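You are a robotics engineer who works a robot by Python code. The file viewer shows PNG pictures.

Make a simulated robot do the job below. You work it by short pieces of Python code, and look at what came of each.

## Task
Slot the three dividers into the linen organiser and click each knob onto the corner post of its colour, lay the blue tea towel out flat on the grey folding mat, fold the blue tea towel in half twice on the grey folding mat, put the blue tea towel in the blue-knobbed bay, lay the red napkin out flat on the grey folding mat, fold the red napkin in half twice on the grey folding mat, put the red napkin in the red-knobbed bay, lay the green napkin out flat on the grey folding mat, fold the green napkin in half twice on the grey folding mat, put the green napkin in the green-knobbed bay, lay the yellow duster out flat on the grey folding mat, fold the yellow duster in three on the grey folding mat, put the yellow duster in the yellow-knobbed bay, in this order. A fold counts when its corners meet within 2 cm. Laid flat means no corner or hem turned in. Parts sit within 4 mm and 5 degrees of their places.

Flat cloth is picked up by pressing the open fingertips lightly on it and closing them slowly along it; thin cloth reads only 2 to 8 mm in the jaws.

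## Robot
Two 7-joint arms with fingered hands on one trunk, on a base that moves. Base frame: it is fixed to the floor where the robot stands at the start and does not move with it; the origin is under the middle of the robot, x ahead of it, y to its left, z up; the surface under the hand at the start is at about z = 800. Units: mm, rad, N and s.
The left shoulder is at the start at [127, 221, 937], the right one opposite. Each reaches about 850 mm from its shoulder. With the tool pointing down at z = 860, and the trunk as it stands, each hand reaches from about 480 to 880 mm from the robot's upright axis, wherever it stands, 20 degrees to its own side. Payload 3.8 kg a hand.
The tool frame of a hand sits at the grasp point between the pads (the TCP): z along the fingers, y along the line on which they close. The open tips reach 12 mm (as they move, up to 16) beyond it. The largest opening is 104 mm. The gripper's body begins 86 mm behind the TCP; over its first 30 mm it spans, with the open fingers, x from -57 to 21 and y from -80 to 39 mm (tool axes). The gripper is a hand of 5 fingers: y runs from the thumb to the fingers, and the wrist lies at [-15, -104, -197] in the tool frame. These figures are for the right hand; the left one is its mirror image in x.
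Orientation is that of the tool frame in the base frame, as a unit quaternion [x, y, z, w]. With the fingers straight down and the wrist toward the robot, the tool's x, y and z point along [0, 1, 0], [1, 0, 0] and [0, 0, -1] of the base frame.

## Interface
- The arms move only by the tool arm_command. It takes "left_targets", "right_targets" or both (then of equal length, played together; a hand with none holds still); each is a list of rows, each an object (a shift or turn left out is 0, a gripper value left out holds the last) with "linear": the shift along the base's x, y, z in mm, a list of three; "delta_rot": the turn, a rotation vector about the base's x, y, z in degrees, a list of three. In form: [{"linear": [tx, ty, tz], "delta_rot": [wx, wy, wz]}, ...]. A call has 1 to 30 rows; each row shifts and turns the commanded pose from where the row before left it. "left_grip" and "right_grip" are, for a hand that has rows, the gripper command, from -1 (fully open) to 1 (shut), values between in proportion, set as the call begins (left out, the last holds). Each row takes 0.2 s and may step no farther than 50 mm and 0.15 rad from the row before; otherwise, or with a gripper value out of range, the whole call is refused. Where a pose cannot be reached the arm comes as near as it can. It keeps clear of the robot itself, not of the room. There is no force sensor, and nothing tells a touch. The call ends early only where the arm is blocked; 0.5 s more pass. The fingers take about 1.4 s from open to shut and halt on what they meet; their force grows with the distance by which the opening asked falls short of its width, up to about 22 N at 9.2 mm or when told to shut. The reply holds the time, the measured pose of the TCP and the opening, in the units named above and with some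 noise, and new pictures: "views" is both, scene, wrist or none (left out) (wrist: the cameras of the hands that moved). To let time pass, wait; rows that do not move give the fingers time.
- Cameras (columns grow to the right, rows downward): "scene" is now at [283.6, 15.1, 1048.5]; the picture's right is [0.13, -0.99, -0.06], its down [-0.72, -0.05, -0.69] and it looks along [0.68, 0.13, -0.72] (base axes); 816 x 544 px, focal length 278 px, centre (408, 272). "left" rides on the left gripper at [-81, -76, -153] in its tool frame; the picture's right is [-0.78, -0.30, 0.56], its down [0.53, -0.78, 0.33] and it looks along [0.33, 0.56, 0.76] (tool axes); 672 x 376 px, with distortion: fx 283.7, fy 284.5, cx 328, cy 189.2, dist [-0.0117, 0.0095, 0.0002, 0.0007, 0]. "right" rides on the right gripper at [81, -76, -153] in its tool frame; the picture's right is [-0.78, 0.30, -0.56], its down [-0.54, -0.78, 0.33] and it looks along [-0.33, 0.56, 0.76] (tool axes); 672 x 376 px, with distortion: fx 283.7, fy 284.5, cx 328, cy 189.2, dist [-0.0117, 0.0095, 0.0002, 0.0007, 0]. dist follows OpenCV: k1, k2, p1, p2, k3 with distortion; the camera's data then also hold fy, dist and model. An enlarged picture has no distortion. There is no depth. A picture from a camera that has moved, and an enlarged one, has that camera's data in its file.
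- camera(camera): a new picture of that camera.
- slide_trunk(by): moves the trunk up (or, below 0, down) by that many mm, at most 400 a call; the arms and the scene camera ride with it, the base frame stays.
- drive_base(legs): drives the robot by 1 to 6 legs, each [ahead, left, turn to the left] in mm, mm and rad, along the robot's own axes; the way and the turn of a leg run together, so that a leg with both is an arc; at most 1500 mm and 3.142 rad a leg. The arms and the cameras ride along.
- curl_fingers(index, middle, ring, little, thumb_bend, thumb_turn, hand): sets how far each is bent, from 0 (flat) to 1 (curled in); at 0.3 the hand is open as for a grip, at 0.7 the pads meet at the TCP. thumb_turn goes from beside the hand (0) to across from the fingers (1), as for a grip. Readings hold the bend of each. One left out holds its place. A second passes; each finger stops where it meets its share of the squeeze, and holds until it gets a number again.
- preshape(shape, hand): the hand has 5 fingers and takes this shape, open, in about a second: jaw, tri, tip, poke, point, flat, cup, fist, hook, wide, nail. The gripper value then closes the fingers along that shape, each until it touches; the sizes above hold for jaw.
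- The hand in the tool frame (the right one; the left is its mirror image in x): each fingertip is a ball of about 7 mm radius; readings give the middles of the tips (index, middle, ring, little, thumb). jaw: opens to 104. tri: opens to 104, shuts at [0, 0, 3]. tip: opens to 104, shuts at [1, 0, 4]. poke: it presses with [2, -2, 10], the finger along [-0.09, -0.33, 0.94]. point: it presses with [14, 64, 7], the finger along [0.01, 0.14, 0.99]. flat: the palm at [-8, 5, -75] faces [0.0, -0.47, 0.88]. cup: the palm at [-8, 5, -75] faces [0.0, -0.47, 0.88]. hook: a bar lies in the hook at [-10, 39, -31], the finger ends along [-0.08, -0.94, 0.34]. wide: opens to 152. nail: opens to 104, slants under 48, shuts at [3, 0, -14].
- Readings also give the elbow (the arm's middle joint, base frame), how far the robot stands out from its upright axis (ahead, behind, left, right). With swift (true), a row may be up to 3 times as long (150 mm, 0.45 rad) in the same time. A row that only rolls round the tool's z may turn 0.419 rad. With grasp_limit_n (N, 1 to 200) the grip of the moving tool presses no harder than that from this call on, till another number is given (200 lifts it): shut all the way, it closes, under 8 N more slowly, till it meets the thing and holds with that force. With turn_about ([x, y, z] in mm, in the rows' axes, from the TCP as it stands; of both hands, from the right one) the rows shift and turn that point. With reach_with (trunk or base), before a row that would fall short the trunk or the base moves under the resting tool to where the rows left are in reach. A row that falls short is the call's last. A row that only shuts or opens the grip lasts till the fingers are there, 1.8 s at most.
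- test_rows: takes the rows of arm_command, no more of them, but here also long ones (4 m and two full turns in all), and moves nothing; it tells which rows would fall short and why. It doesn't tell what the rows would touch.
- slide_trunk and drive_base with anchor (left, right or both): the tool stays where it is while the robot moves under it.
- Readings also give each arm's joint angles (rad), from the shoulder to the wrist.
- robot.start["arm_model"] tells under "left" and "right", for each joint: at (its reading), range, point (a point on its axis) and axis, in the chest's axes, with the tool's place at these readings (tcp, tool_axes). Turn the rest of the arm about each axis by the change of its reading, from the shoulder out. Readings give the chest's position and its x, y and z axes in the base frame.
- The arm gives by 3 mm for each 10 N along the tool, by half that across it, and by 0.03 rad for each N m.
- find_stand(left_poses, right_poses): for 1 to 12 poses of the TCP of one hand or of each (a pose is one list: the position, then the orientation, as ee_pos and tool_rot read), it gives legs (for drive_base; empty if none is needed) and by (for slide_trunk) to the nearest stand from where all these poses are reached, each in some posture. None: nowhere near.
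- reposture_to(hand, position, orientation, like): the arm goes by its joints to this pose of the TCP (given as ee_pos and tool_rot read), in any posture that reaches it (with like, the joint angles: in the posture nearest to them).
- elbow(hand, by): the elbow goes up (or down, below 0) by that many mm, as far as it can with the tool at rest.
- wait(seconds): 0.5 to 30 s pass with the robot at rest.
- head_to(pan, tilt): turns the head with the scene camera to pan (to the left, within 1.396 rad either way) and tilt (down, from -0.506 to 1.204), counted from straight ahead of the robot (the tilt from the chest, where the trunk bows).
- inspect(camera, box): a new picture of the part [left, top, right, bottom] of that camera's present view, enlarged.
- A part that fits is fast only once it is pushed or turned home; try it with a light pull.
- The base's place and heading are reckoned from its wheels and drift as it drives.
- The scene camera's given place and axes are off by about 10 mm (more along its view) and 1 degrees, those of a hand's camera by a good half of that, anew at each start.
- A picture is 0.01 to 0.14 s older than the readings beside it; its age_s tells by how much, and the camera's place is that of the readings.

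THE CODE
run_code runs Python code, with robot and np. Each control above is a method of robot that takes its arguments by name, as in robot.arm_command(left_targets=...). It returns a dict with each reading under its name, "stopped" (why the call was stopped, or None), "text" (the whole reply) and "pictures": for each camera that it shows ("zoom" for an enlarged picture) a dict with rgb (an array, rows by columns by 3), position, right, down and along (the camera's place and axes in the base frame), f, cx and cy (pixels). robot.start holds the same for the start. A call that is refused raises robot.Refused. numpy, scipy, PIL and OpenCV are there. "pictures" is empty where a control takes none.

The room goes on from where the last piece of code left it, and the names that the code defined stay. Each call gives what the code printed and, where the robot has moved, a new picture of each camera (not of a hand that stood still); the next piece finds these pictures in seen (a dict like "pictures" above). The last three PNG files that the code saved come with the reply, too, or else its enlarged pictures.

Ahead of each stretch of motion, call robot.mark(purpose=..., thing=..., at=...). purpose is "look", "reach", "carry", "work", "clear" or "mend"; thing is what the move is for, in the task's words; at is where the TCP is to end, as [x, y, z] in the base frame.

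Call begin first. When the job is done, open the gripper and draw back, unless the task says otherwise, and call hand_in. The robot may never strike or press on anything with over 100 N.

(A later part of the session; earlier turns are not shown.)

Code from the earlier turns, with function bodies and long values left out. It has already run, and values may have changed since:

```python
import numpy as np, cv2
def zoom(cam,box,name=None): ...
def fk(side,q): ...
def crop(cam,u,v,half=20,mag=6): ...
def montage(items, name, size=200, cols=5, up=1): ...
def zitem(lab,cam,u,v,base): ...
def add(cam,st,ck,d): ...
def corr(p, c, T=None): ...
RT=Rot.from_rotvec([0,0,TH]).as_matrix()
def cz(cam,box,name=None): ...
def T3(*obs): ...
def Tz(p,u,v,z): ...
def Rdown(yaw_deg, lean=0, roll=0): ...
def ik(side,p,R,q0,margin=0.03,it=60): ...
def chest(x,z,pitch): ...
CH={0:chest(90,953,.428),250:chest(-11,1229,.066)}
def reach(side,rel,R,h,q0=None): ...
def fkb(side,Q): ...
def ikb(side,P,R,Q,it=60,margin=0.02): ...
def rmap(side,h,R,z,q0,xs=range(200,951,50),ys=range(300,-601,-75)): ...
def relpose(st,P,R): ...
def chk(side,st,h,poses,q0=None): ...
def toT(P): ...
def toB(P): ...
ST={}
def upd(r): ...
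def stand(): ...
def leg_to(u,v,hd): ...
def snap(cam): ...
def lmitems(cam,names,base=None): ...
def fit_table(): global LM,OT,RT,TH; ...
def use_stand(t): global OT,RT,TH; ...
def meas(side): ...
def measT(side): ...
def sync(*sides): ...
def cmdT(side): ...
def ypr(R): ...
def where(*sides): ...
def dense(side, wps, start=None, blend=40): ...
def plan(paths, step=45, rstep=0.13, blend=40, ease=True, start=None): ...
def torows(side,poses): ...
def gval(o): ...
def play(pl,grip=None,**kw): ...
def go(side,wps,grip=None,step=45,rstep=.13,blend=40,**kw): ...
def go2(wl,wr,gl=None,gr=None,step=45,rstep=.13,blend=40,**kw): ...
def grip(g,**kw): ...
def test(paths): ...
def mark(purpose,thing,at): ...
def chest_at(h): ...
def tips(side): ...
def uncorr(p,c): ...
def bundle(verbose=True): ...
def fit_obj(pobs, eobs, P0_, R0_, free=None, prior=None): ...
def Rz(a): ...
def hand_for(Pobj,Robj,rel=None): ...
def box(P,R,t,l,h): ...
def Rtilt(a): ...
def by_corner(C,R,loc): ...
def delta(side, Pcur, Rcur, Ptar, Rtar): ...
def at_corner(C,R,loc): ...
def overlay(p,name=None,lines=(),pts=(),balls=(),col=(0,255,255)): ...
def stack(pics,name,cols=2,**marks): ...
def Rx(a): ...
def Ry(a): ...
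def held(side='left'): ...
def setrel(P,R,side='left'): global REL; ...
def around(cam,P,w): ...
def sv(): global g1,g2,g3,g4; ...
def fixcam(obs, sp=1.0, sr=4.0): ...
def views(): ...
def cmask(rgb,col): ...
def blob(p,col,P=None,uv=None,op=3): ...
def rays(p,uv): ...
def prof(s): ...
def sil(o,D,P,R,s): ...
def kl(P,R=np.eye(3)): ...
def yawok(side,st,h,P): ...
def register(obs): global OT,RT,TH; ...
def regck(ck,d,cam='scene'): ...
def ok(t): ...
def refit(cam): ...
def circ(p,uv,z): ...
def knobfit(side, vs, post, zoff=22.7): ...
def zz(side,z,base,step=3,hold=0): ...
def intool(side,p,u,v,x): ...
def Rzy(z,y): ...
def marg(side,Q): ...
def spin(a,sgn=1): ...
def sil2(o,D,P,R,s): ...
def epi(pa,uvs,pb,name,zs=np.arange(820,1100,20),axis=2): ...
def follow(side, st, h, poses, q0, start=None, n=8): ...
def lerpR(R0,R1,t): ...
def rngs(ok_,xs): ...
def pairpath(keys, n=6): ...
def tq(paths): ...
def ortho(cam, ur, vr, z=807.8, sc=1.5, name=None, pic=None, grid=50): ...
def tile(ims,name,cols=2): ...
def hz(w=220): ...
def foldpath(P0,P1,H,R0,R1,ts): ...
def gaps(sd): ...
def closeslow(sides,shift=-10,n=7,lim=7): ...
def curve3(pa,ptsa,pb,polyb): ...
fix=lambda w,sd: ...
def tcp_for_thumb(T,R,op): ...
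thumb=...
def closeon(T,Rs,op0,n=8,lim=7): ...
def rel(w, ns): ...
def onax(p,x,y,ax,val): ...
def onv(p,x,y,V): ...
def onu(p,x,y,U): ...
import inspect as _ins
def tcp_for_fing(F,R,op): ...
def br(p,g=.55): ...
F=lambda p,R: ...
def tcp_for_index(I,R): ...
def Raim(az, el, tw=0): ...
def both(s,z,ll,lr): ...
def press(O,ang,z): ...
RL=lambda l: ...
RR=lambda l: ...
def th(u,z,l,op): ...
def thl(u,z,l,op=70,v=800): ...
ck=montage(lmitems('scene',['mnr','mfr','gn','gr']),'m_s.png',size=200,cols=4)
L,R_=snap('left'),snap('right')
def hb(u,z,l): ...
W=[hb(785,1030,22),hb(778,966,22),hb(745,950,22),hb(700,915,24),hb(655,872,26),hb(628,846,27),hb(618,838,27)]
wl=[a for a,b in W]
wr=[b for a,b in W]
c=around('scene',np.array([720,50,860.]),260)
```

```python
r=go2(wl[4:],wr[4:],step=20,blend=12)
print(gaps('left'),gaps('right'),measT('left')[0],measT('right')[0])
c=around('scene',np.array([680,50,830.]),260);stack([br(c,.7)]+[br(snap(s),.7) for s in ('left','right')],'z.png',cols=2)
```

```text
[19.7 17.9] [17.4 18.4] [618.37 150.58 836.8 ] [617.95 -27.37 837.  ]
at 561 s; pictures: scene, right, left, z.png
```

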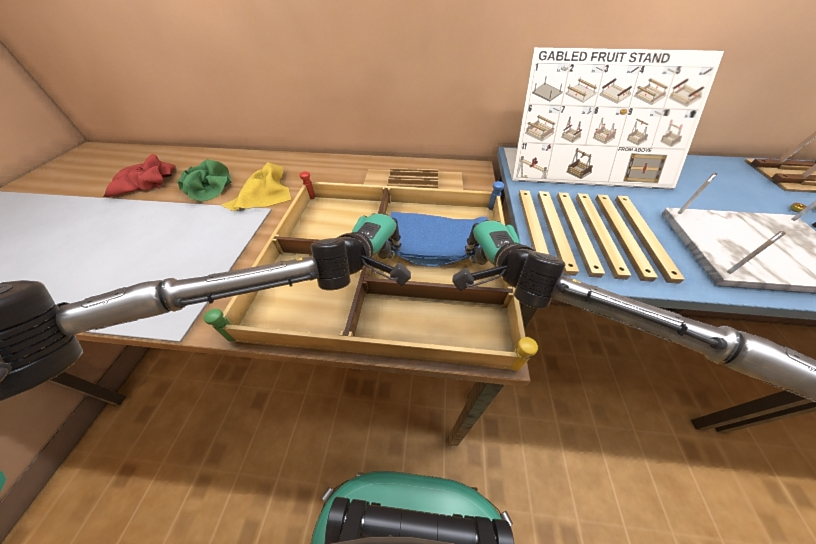

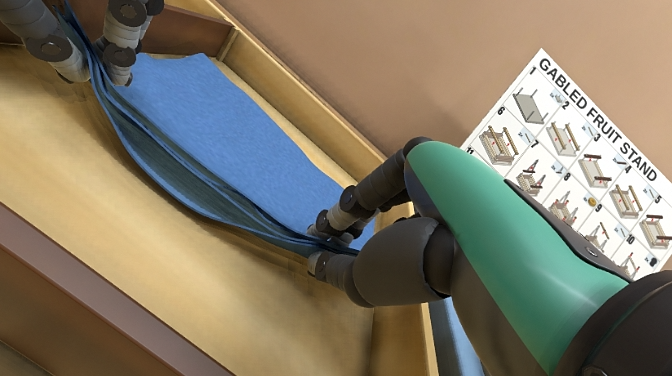

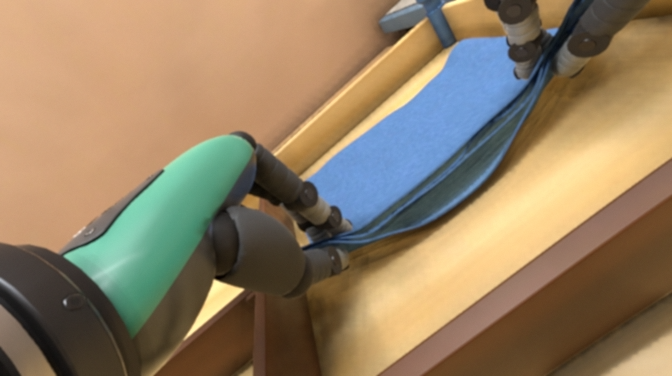

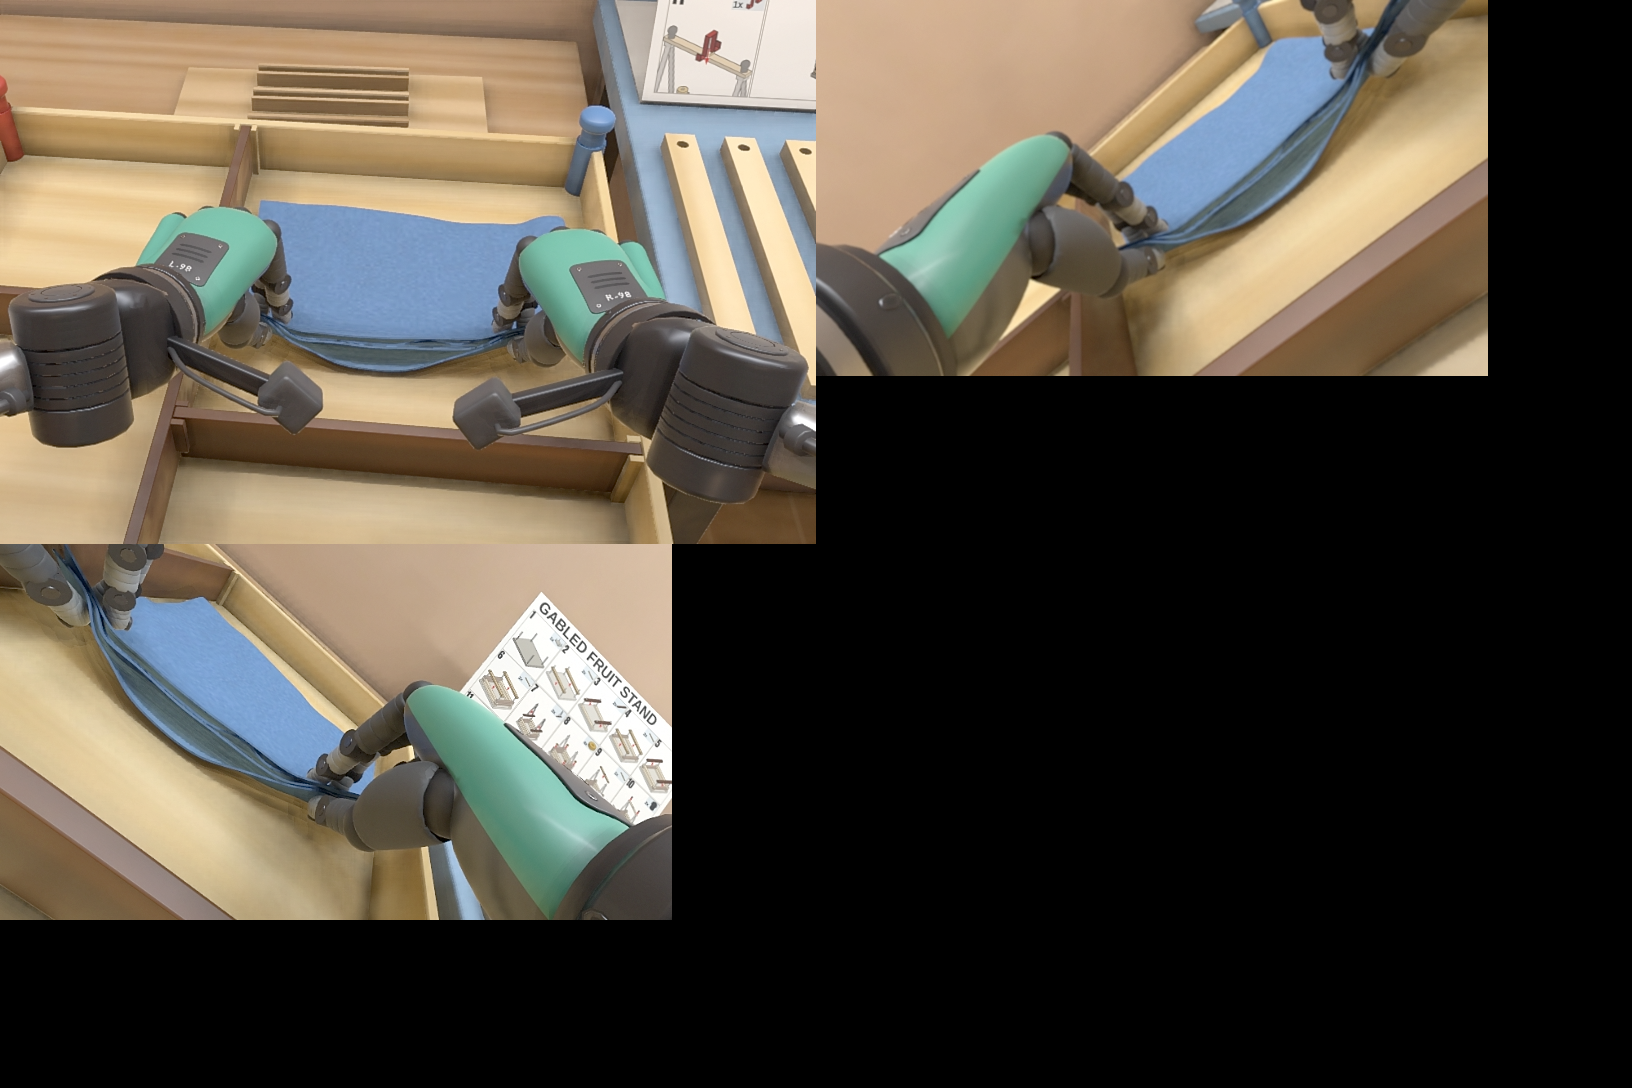

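```python
(Pl,Rl),(Pr,Rr)=cmdT('left'),cmdT('right')
mark('clear','blue tea towel',Pl+[-60,0,140])
S=[(0,1),(2,3),(5,5),(10,7),(18,10),(27,20),(34,45),(42,85),(55,125),(60,140)]
pl={'left':[(Pl+[-a,0,h],Rl) for a,h in S],'right':[(Pr+[-a,0,h],Rr) for a,h in S]}
r=play(pl,{'left':48,'right':48},grasp_limit_n=200)
c=around('scene',np.array([600,170,820.]),60);a=around('right',np.array([600,170,820.]),70);b=around('left',np.array([600,170,820.]),90)
stack([br(c,.7),br(a,.7),br(b,.7)],'z.png',cols=2)
im,raw,f=ortho('scene',(500,850),(-120,220),z=820,sc=2,name='o1.png')
```

```text
at 563 s; pictures: scene, right, left, z.png, o1.png
```

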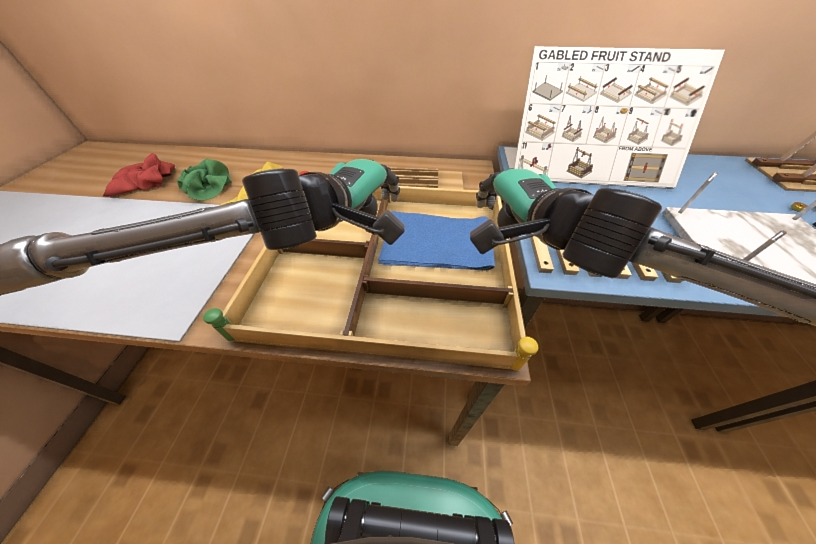

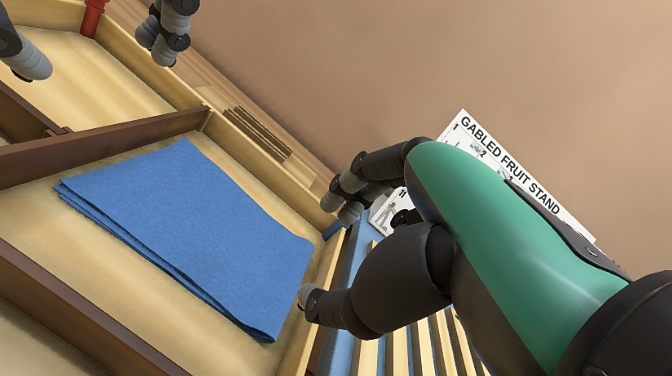

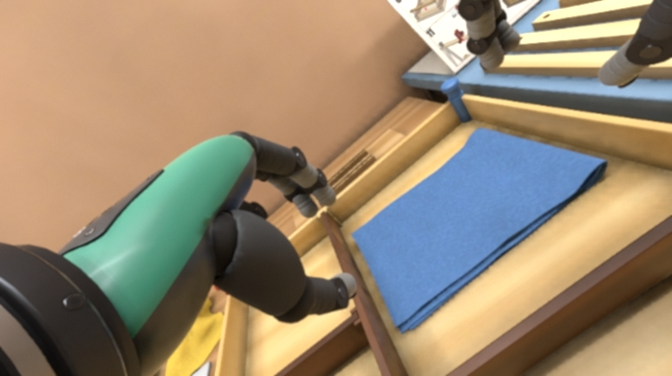

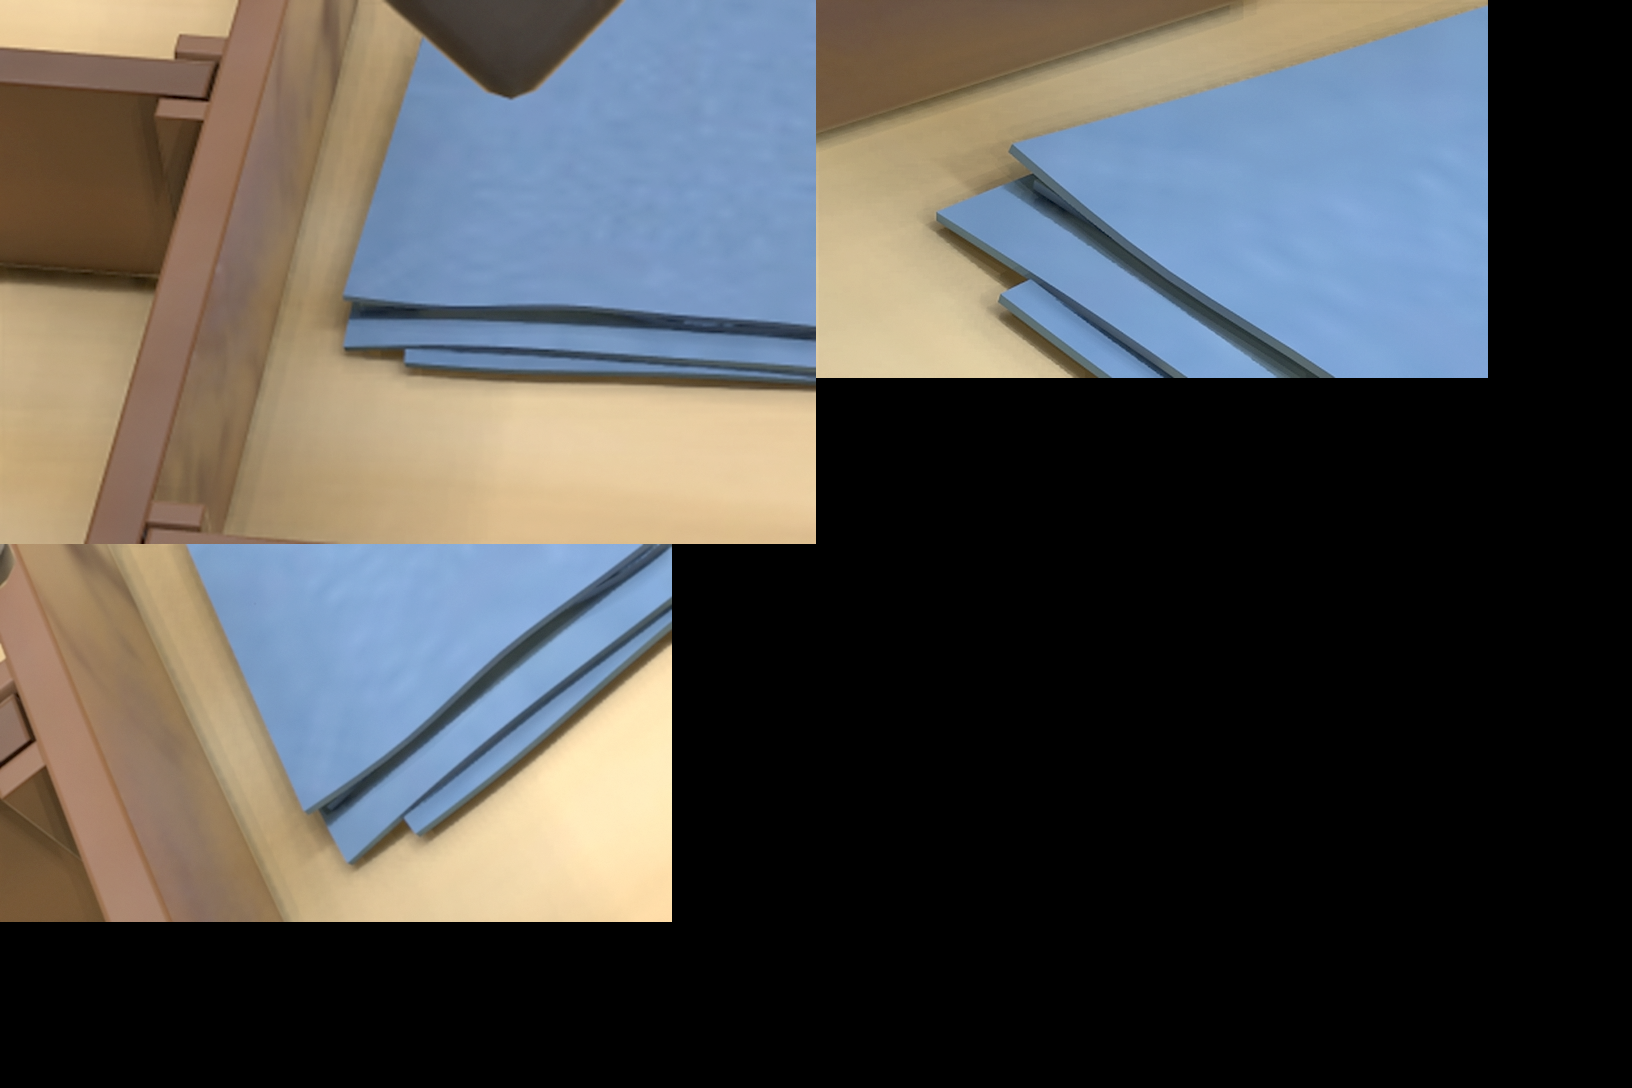

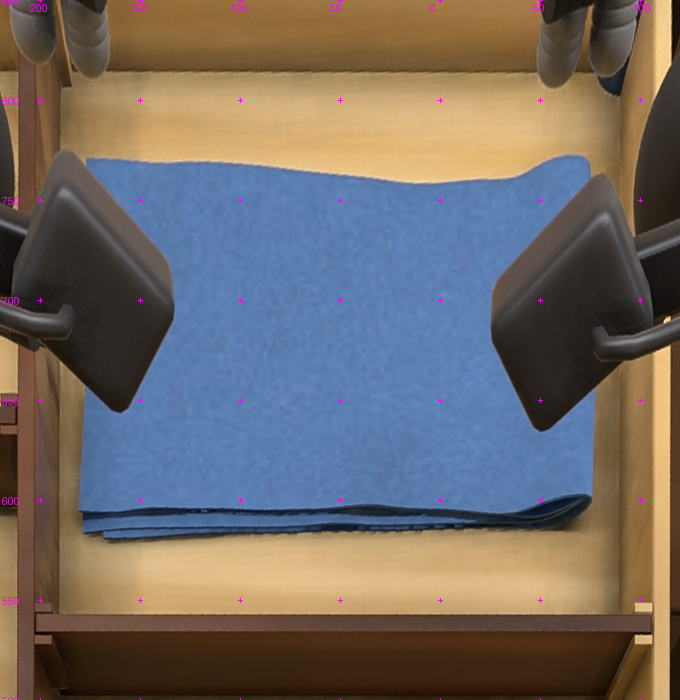

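```python
Q=np.array([T3((c,*p),(a,*q),(b,*w))[0] for p,q,w in [((405,365),(185,297),(418,290)),((345,347),(122,212),(348,317)),((345,295),(198,145),(304,266))]])
print(Q.round(1),np.round(np.linalg.norm(Q[:,None]-Q[None],axis=2),1))
c=around('scene',np.array([860,990,830.]),110);c2=around('scene',np.array([860,770,830.]),100);c3=around('scene',np.array([830,580,820.]),100)
stack([c,c2,c3],'z.png',cols=2)
```

```text
[[585.8 168.7 814.1]
 [588.7 179.3 814.1]
 [594.8 179.9 819.9]] [[ 0.  10.9 15.5]
 [10.9  0.   8.4]
 [15.5  8.4  0. ]]
at 563 s; pictures: z.png
```

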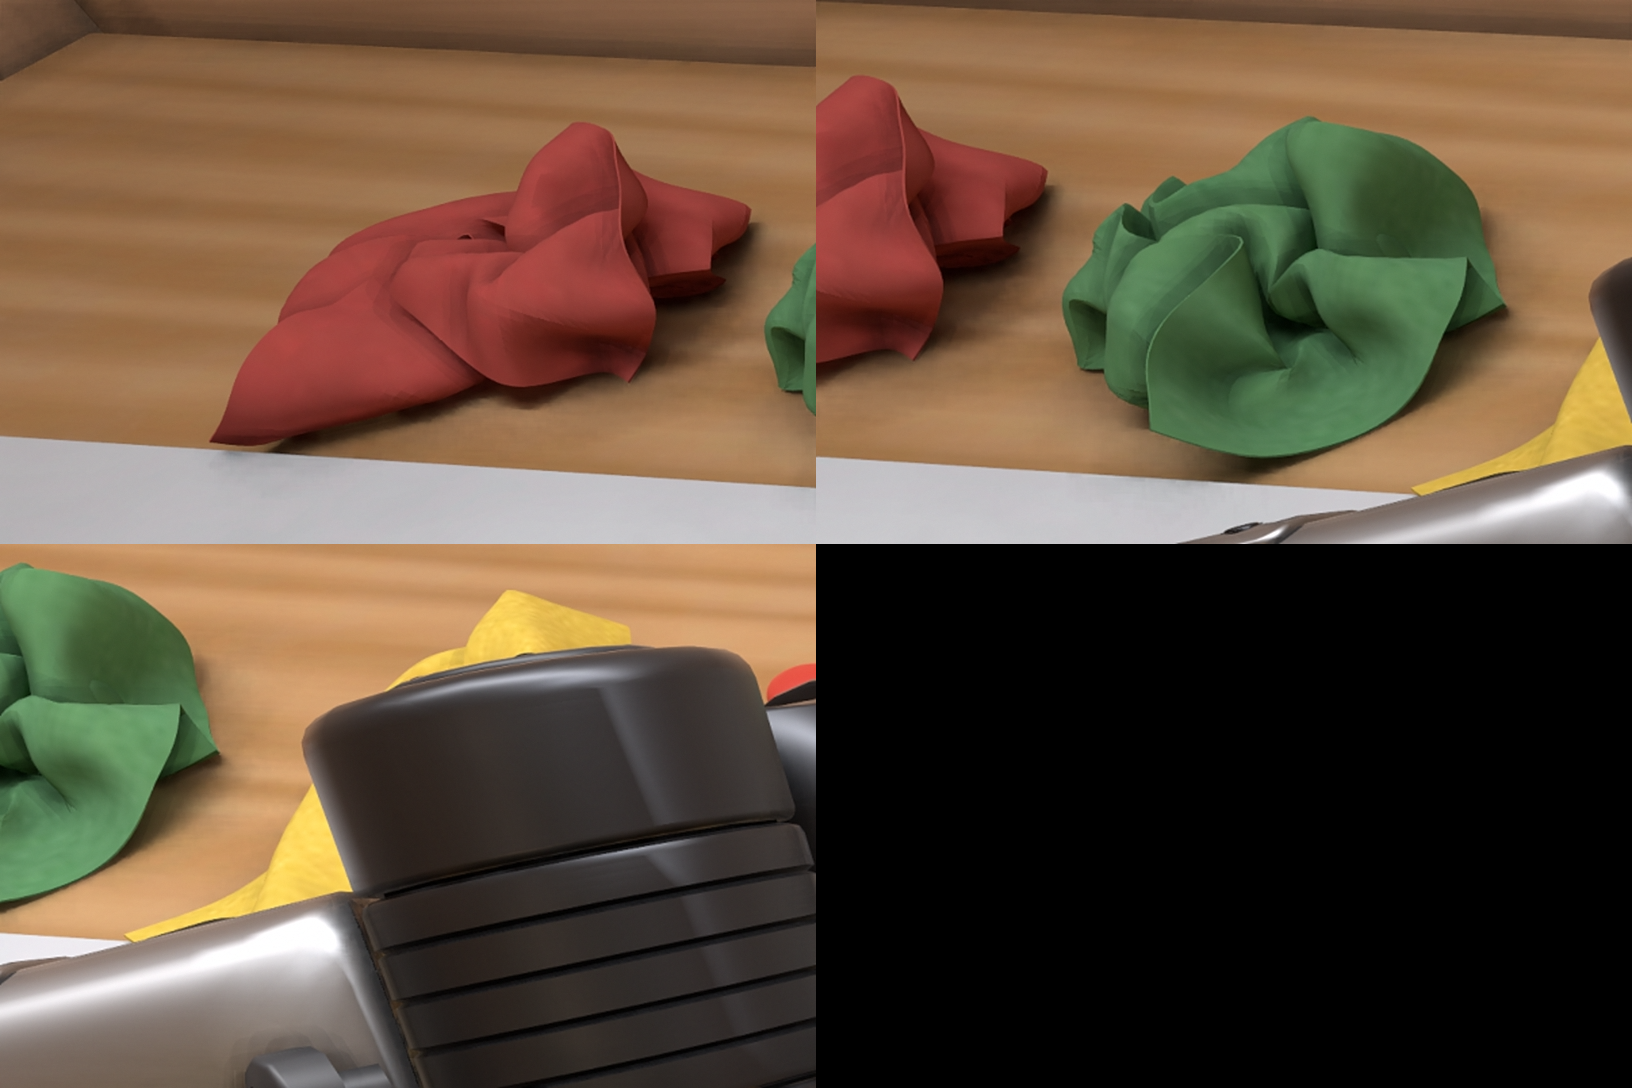

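```python
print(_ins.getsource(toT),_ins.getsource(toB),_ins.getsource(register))
def freeze(p):
    q=dict(p);q['_T']=(toT(np.array(p['position'])),[RT.T@np.array(p[k]) for k in ('right','down','along')]);return q
def thaw(p):
    q=dict(p);P,ax=p['_T'];q['position']=toB(P)
    for k,a_ in zip(('right','down','along'),ax): q[k]=RT@a_
    return q
redA,greenA=freeze(c),freeze(c2);print(c.keys())
mark('reach','red napkin',[780,1010,830])
r=upd(robot.drive_base(legs=[leg_to(150,870,0)]));sync()
ck=montage(lmitems('scene',['mnr','mfr','mnl','mfl']),'m_s.png',size=200,cols=4);print(stand(),ST['stands out'])
```

```text
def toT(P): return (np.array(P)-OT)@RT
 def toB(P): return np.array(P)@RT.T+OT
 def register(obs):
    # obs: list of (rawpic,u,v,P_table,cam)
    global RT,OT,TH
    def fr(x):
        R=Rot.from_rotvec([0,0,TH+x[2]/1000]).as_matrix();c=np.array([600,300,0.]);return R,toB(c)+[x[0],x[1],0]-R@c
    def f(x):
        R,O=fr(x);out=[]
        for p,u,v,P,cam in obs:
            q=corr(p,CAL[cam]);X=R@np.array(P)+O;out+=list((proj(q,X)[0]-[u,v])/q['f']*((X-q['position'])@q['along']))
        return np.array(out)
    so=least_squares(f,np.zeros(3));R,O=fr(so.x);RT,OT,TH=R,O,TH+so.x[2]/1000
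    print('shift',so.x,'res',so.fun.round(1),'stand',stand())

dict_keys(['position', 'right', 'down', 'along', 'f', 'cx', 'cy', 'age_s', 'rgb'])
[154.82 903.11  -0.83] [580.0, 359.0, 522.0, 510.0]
at 568 s; pictures: scene, right, left, m_s.png
```

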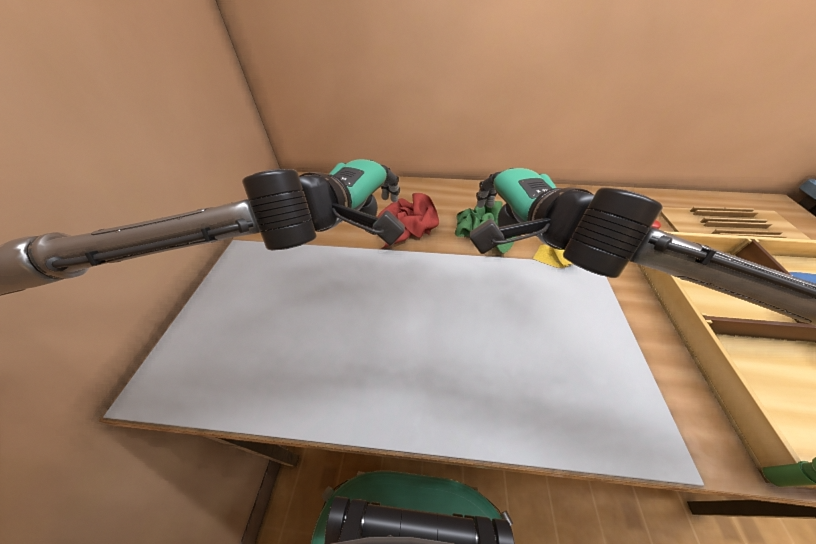

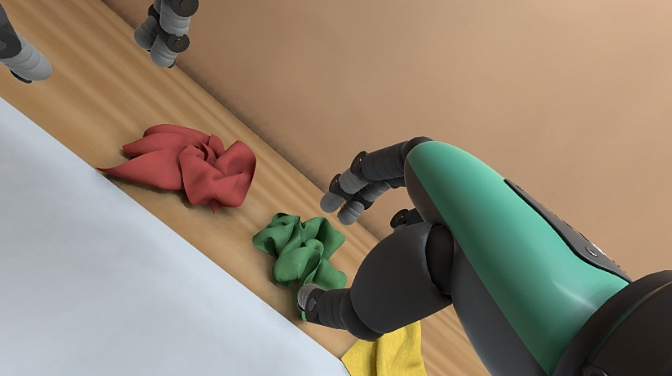

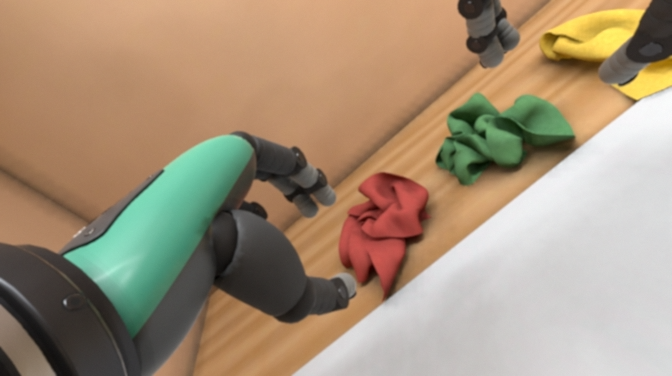

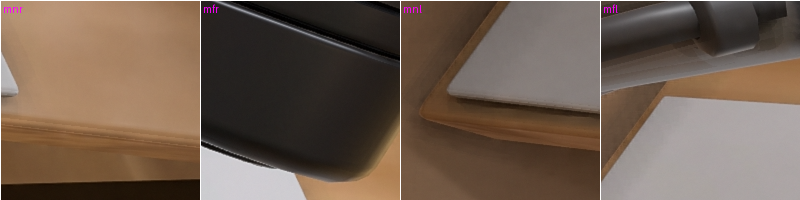

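```python
print(r['text'][:300])
regck(ck,dict(mnr=(18,92),mnl=(447,93),mfl=(665,97)));sync()
print(ST['stands out'],toT(np.array(ST['left_elbow'])))
Pc=np.array([850,985,830.])
c=around('scene',Pc,100);a=around('right',Pc,200);b=around('left',Pc,230)
stack([br(c,.8),br(a,.8),br(b,.8),br(thaw(redA),.8)],'z.png',cols=2)
```

```text
clock: 568.0
left_ee_pos: [948.8, 750.4, 978.5]
left_tool_rot: [0.854, 0.466, 0.112, 0.204]
left_opening: 48.3
left_shape: tri
left_bend: [0.51, 0.52, 0.95, 0.96, 0.51, 1.0]
left_fingertips: [[-8.7, 31.0, 3.6], [7.5, 30.7, 2.9], [25.2, -6.5, -55.2], [36.4, -9.1, -60.8], [-0.3, -31.3, 3.4]]
left_join
shift [ 4.67 15.22 -0.61] res [ 1.  -0.3 -0.6 -0.6 -0.5 -0.3] stand [154.48 886.93  -0.8 ]
[580.0, 359.0, 522.0, 510.0] [ 377.07 1342.8  1093.2 ]
at 568 s; pictures: z.png
```

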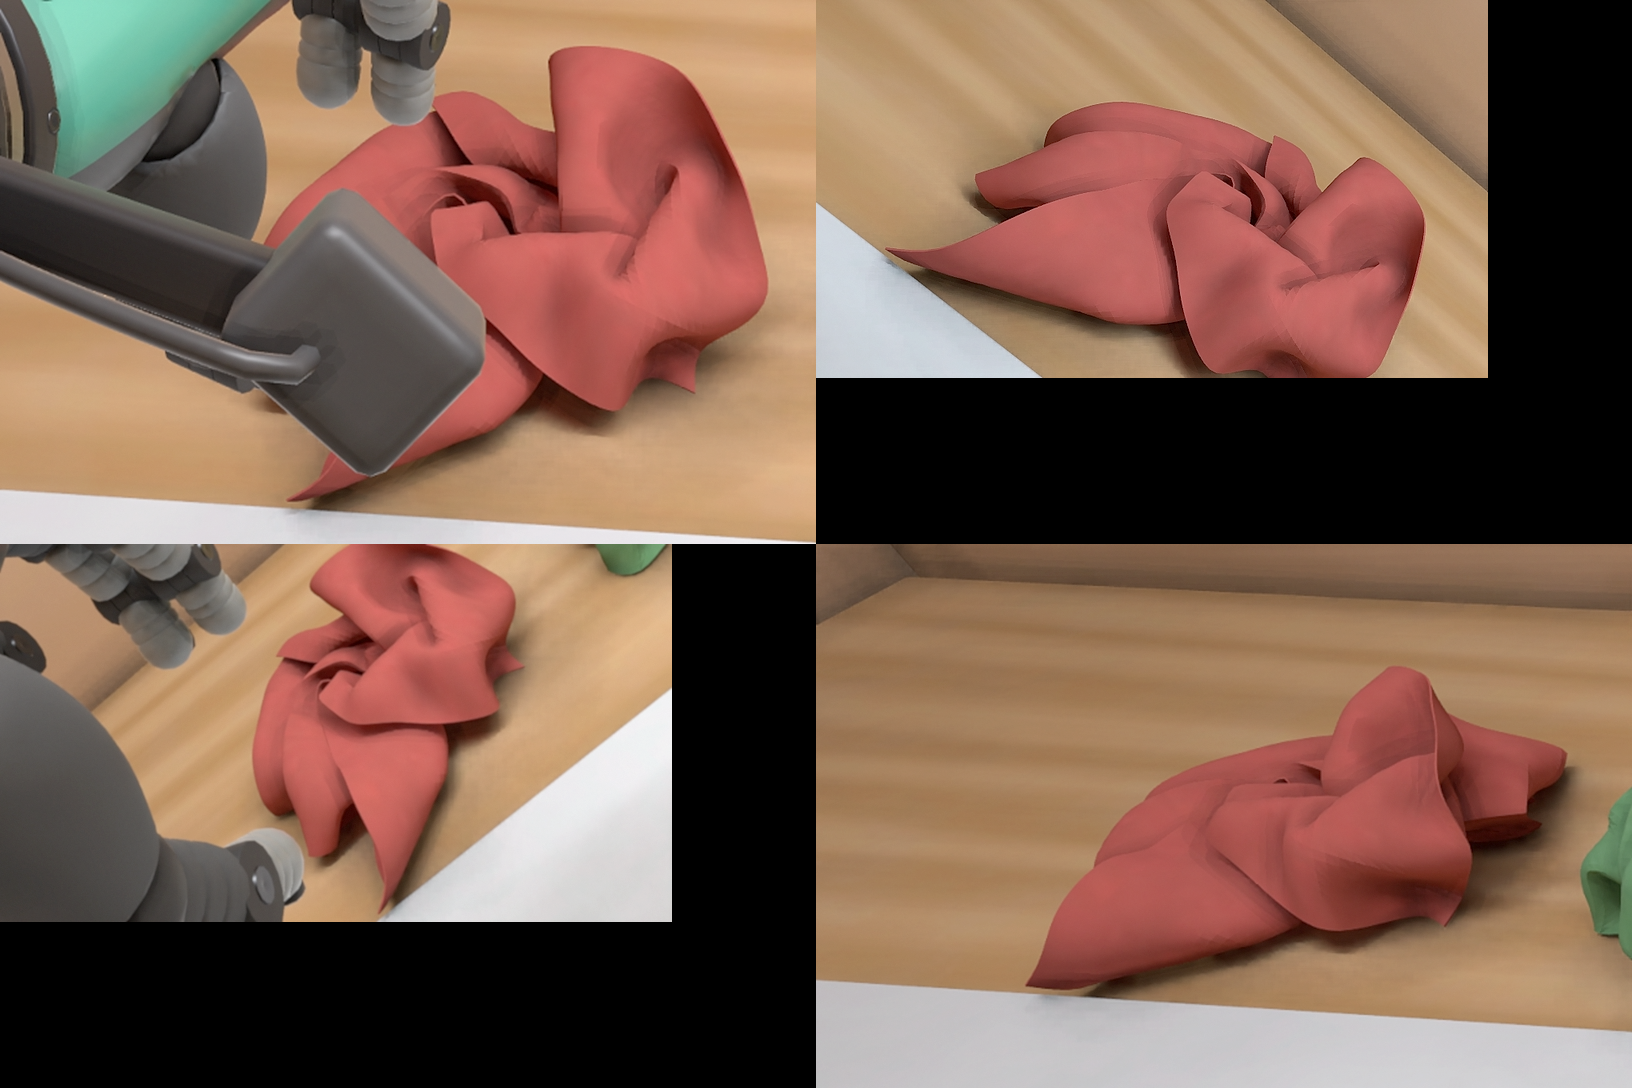

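```python
rA=thaw(redA)
print('C1',T3((c,287,499),(a,69,249),(b,384,366),(rA,210,441)))
print('C2',T3((c,695,392),(b,524,123),(rA,629,380)))
P1=T3((c,287,499),(rA,210,441))[0]
a1=around('right',P1+[30,-10,10],90);b1=around('left',P1+[30,-10,10],110);c1=around('scene',P1+[30,-10,10],50)
a2=around('right',np.array([850,905,830.]),110)
stack([br(a1,.8),br(b1,.8),br(c1,.8),br(a2,.8)],'z.png',cols=2)
```

```text
C1 (array([ 766.07, 1010.87,  813.05]), [2.0, 1.3, 1.4, 0.8])
C2 (array([835.89, 896.69, 802.1 ]), [0.4, 0.7, 0.8])
at 568 s; pictures: z.png
```

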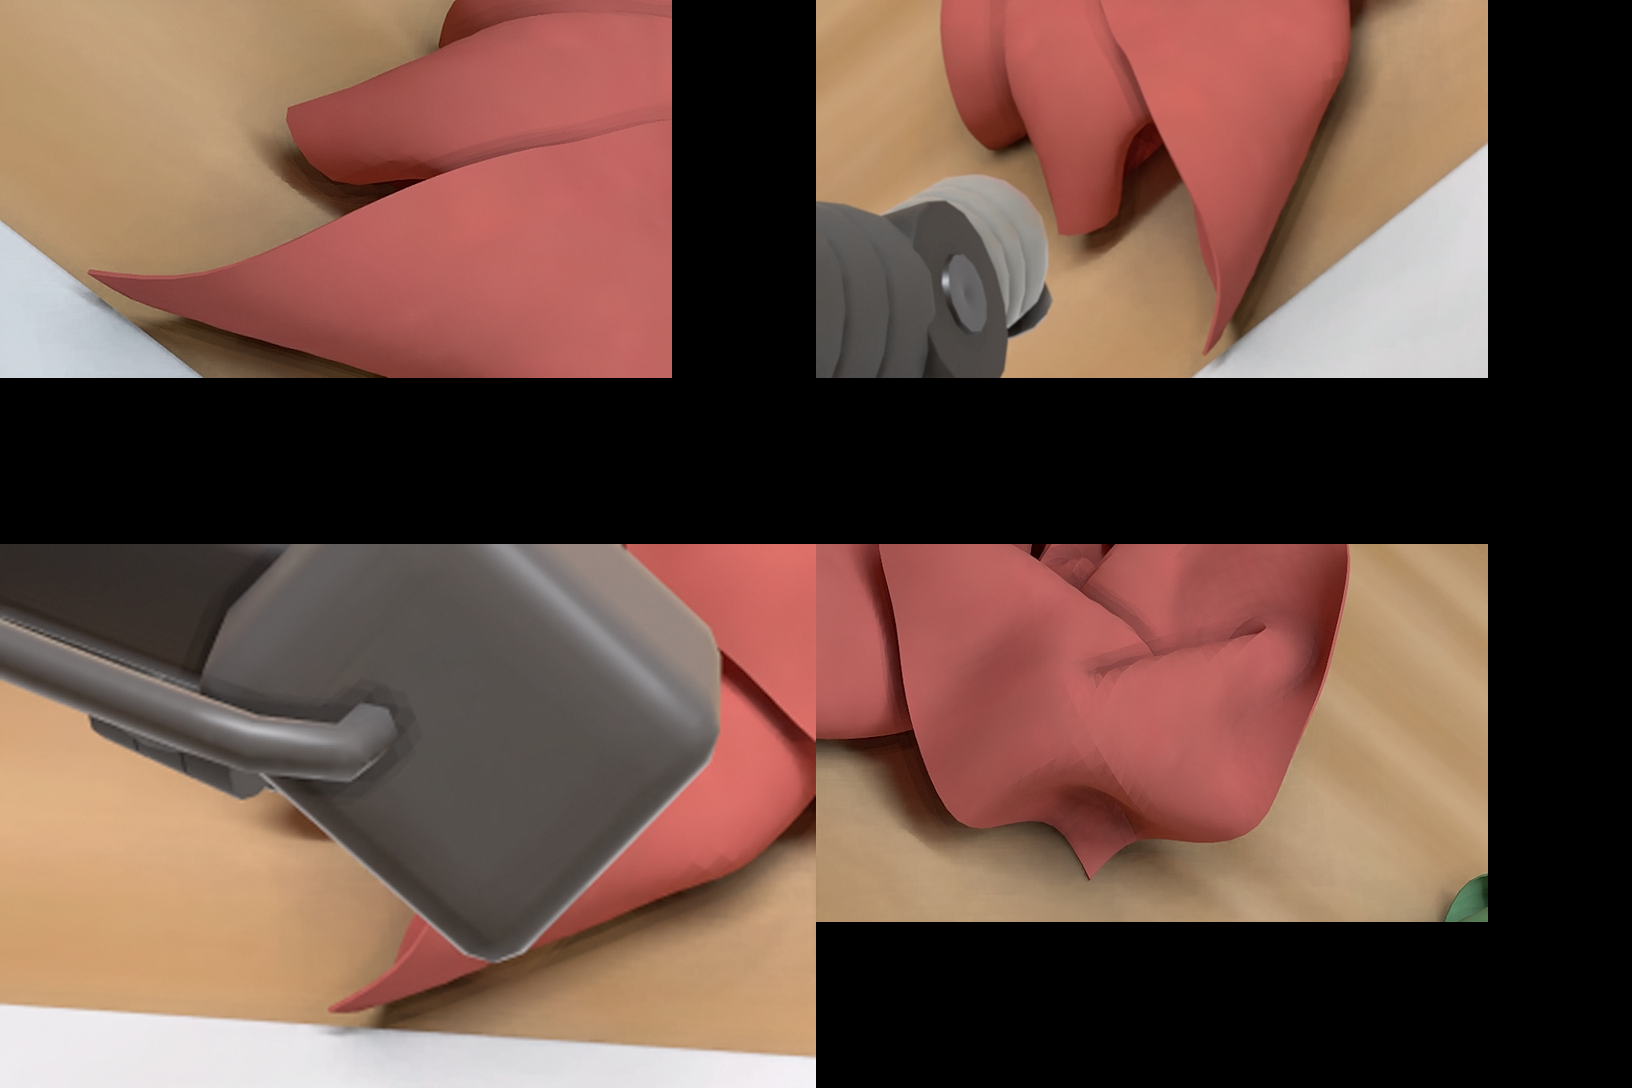

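```python
print('top');H1=curve3(a1,[(89,271),(150,276),(210,270),(300,235),(440,175),(560,140),(670,118)],b1,np.array([(388,354),(400,320),(404,285),(392,240),(370,195),(330,105),(285,0)],float))
print('bottom');H2=curve3(a1,[(140,300),(200,325),(290,352),(385,376)],b1,np.array([(388,354),(412,320),(450,230),(490,150),(530,60)],float))
print([np.round(Tz(rA,x,y,804),1) for x,y in [(250,445),(300,435),(380,412),(470,388)]])
```

```text
top
(89, 271) [  0. 388. 354.] [ 770.5 1013.8  807.3]
(150, 276) [  0. 400. 319.] [ 772.6 1007.3  811.1]
(210, 270) [  0. 402. 278.] [ 775.2 1001.6  816.6]
(300, 235) [  0. 380. 216.] [784.1 997.6 823.9]
(440, 175) [  0. 337. 120.] [802.3 993.5 833.6]
(560, 140) [  0. 306.  48.] [824.5 991.3 834.9]
(670, 118) [  2. 285.   0.] [853.7 991.6 827.6]
bottom
(140, 300) [  0. 390. 351.] [ 790.1 1019.2  785.9]
(200, 325) [  0. 414. 316.] [ 792.2 1010.5  787.4]
(290, 352) [  0. 434. 268.] [ 801.9 1001.9  784.2]
(385, 376) [  0. 462. 207.] [805.3 988.6 789.5]
[array([ 777.9, 1012.6,  804. ]), array([786. , 998.2, 804. ]), array([803.8, 978.6, 804. ]), array([823. , 954.9, 804. ])]
at 568 s; pictures: none, as the robot has not moved
```

```python
print('lobe',T3((a1,289,107),(b1,243,233)),T3((a1,345,182),(b1,303,215)))
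print('sliver',[np.round(Tz(b1,x,y,804),1) for x,y in [(398,290),(383,245),(378,205)]],[np.round(Tz(c1,x,y,804),1) for x,y in [(397,415),(413,372)]])
print(CH.keys(),ST['trunk travel left (down, up)'])
st=tuple(stand())
for yaw,lean in [(-105,15),(-105,25),(-90,15)]:
    R=Rdown(yaw,lean);P=tcp_for_thumb([792,1012,813],R,45)
    e,Q,el=chk('left',st,175 if 175 in CH else list(CH)[0],[(P,R)],np.array(ST['left_joint angles']));print(yaw,lean,e,Q.round(2),el.round(),tq({'left':[(P+[0,0,60],R),(P,R)]}))
```

```text
lobe (array([ 823.06, 1031.64,  805.99]), [0.5, 0.5]) (array([ 824.53, 1019.36,  798.37]), [0.2, 0.2])
sliver [array([ 785. , 1006.7,  804. ]), array([ 796.9, 1004.8,  804. ]), array([ 806.6, 1001.5,  804. ])] [array([ 787.3, 1006.5,  804. ]), array([ 796.8, 1005.5,  804. ])]
dict_keys([0, 250, 125, -50, -45, -40, -35, -30, -25, -20, -15, -10, -5, 5, 10, 15, 20, 25, 30, 35, 40, 45, 50, 55, 60, 65, 70, 75, 80, 85, 90, 95, 100, 105, 110, 115, 120, 130, 135, 140, 145, 150, 155, 160, 165, 170, 175, 180, 185, 190, 195, 200, 205, 210, 215, 220, 225, 230, 235, 240, 245]) [-225.0, 232.0]
-105 15 [27.11] [[ 1.46  0.07 -1.41  0.05  2.29 -1.6  -1.93]] [[ 331.  259. 1073.]] left hand would fall short: row 1, 2 (row 1: the arm is stretched; short by 7.0 mm and 0.07 rad; the last pose is in reach with the trunk moved by -150.0 mm; with reach_w
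-105 25 [40.89] [[ 1.46  0.11 -2.49  0.08  0.39  1.66  1.13]] [[ 335.  264. 1090.]] left hand would fall short: row 1, 2 (row 1: the arm is stretched; short by 11.0 mm and 0.122 rad; the last pose is in reach with the trunk moved by -150.0 mm; with reach
-90 15 [0.] [[ 1.42  0.23 -1.39  0.33  2.31 -1.34 -1.69]] [[ 330.  259. 1069.]] every row is in reach
at 568 s; pictures: scene
```

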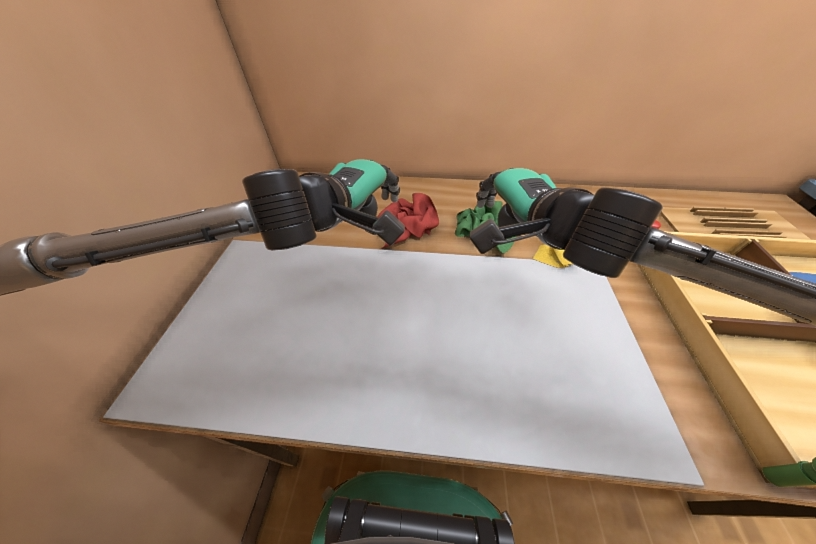

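```python
def elbowmax(side,wps):
    pl=plan({side:wps})[side];q=np.array(ST[side+'_joint angles']);out=[];st=tuple(stand());h=int(round((ST['chest position'][2]-CH[175][0][2]+175)/5)*5)
    for P,R in pl:
        e,Q,el=chk(side,st,h,[(P,R)],q);q=Q[0];out.append(el[0][1])
    return np.round(out)
R=Rdown(-90,16,0)
T=lambda p,op=42:(tcp_for_thumb(p,R,op),R)
w=[(np.array([770,1000,930.]),Rdown(-55,20)),T([796,1019,860]),T([796,1018,817]),T([796,994,816.5])]
print(elbowmax('left',w),tq({'left':w}))
```

```text
[461. 464. 463. 458. 449. 436. 420. 401. 376. 343. 294. 241. 232.] every row is in reach
at 568 s; pictures: scene
```

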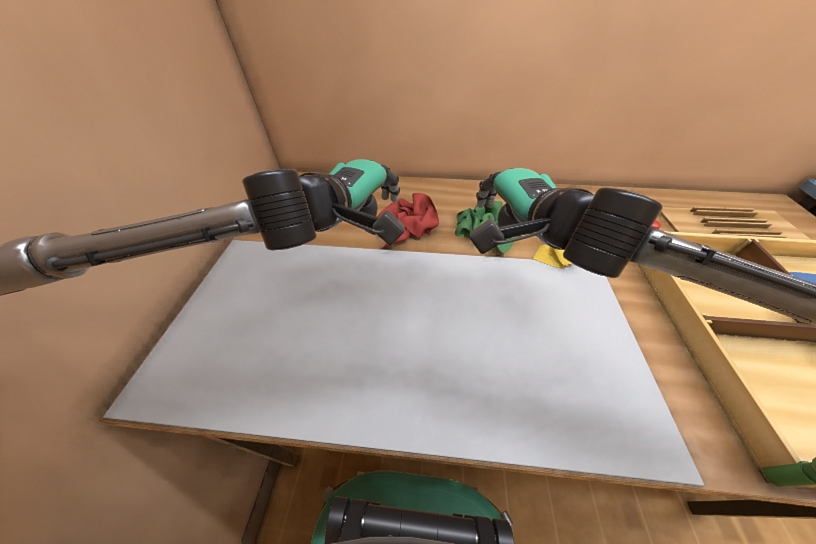

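```python
w=[(np.array([760,985,945.]),Rdown(-25,20)),(np.array([785,990,905.]),Rdown(-60,18)),T([796,1019,858]),T([796,1018,817])]
em=elbowmax('left',[cmdT('left')]+w);print(em,tq({'left':w}))
if em.max()<=em[0]+.5:
    mark('reach','red napkin',w[-1][0])
    r=go('left',w,grip=42,step=35,blend=20)
    print(np.round(thumb('left'),1),ST['stands out'])
    a1=around('right',P1+[30,-10,10],110);b1=around('left',P1+[30,-10,10],200);c1=around('scene',P1+[30,-10,10],60)
    stack([br(a1,.8),br(b1,.8),br(c1,.8)],'z.png',cols=2)
```

```text
[453. 442. 438. 437. 432. 424. 412. 396. 377. 351. 316. 268. 243.] every row is in reach
[ 794.1 1018.5  815.4] [699.0, 359.0, 323.0, 509.0]
at 571 s; pictures: scene, left, z.png
```

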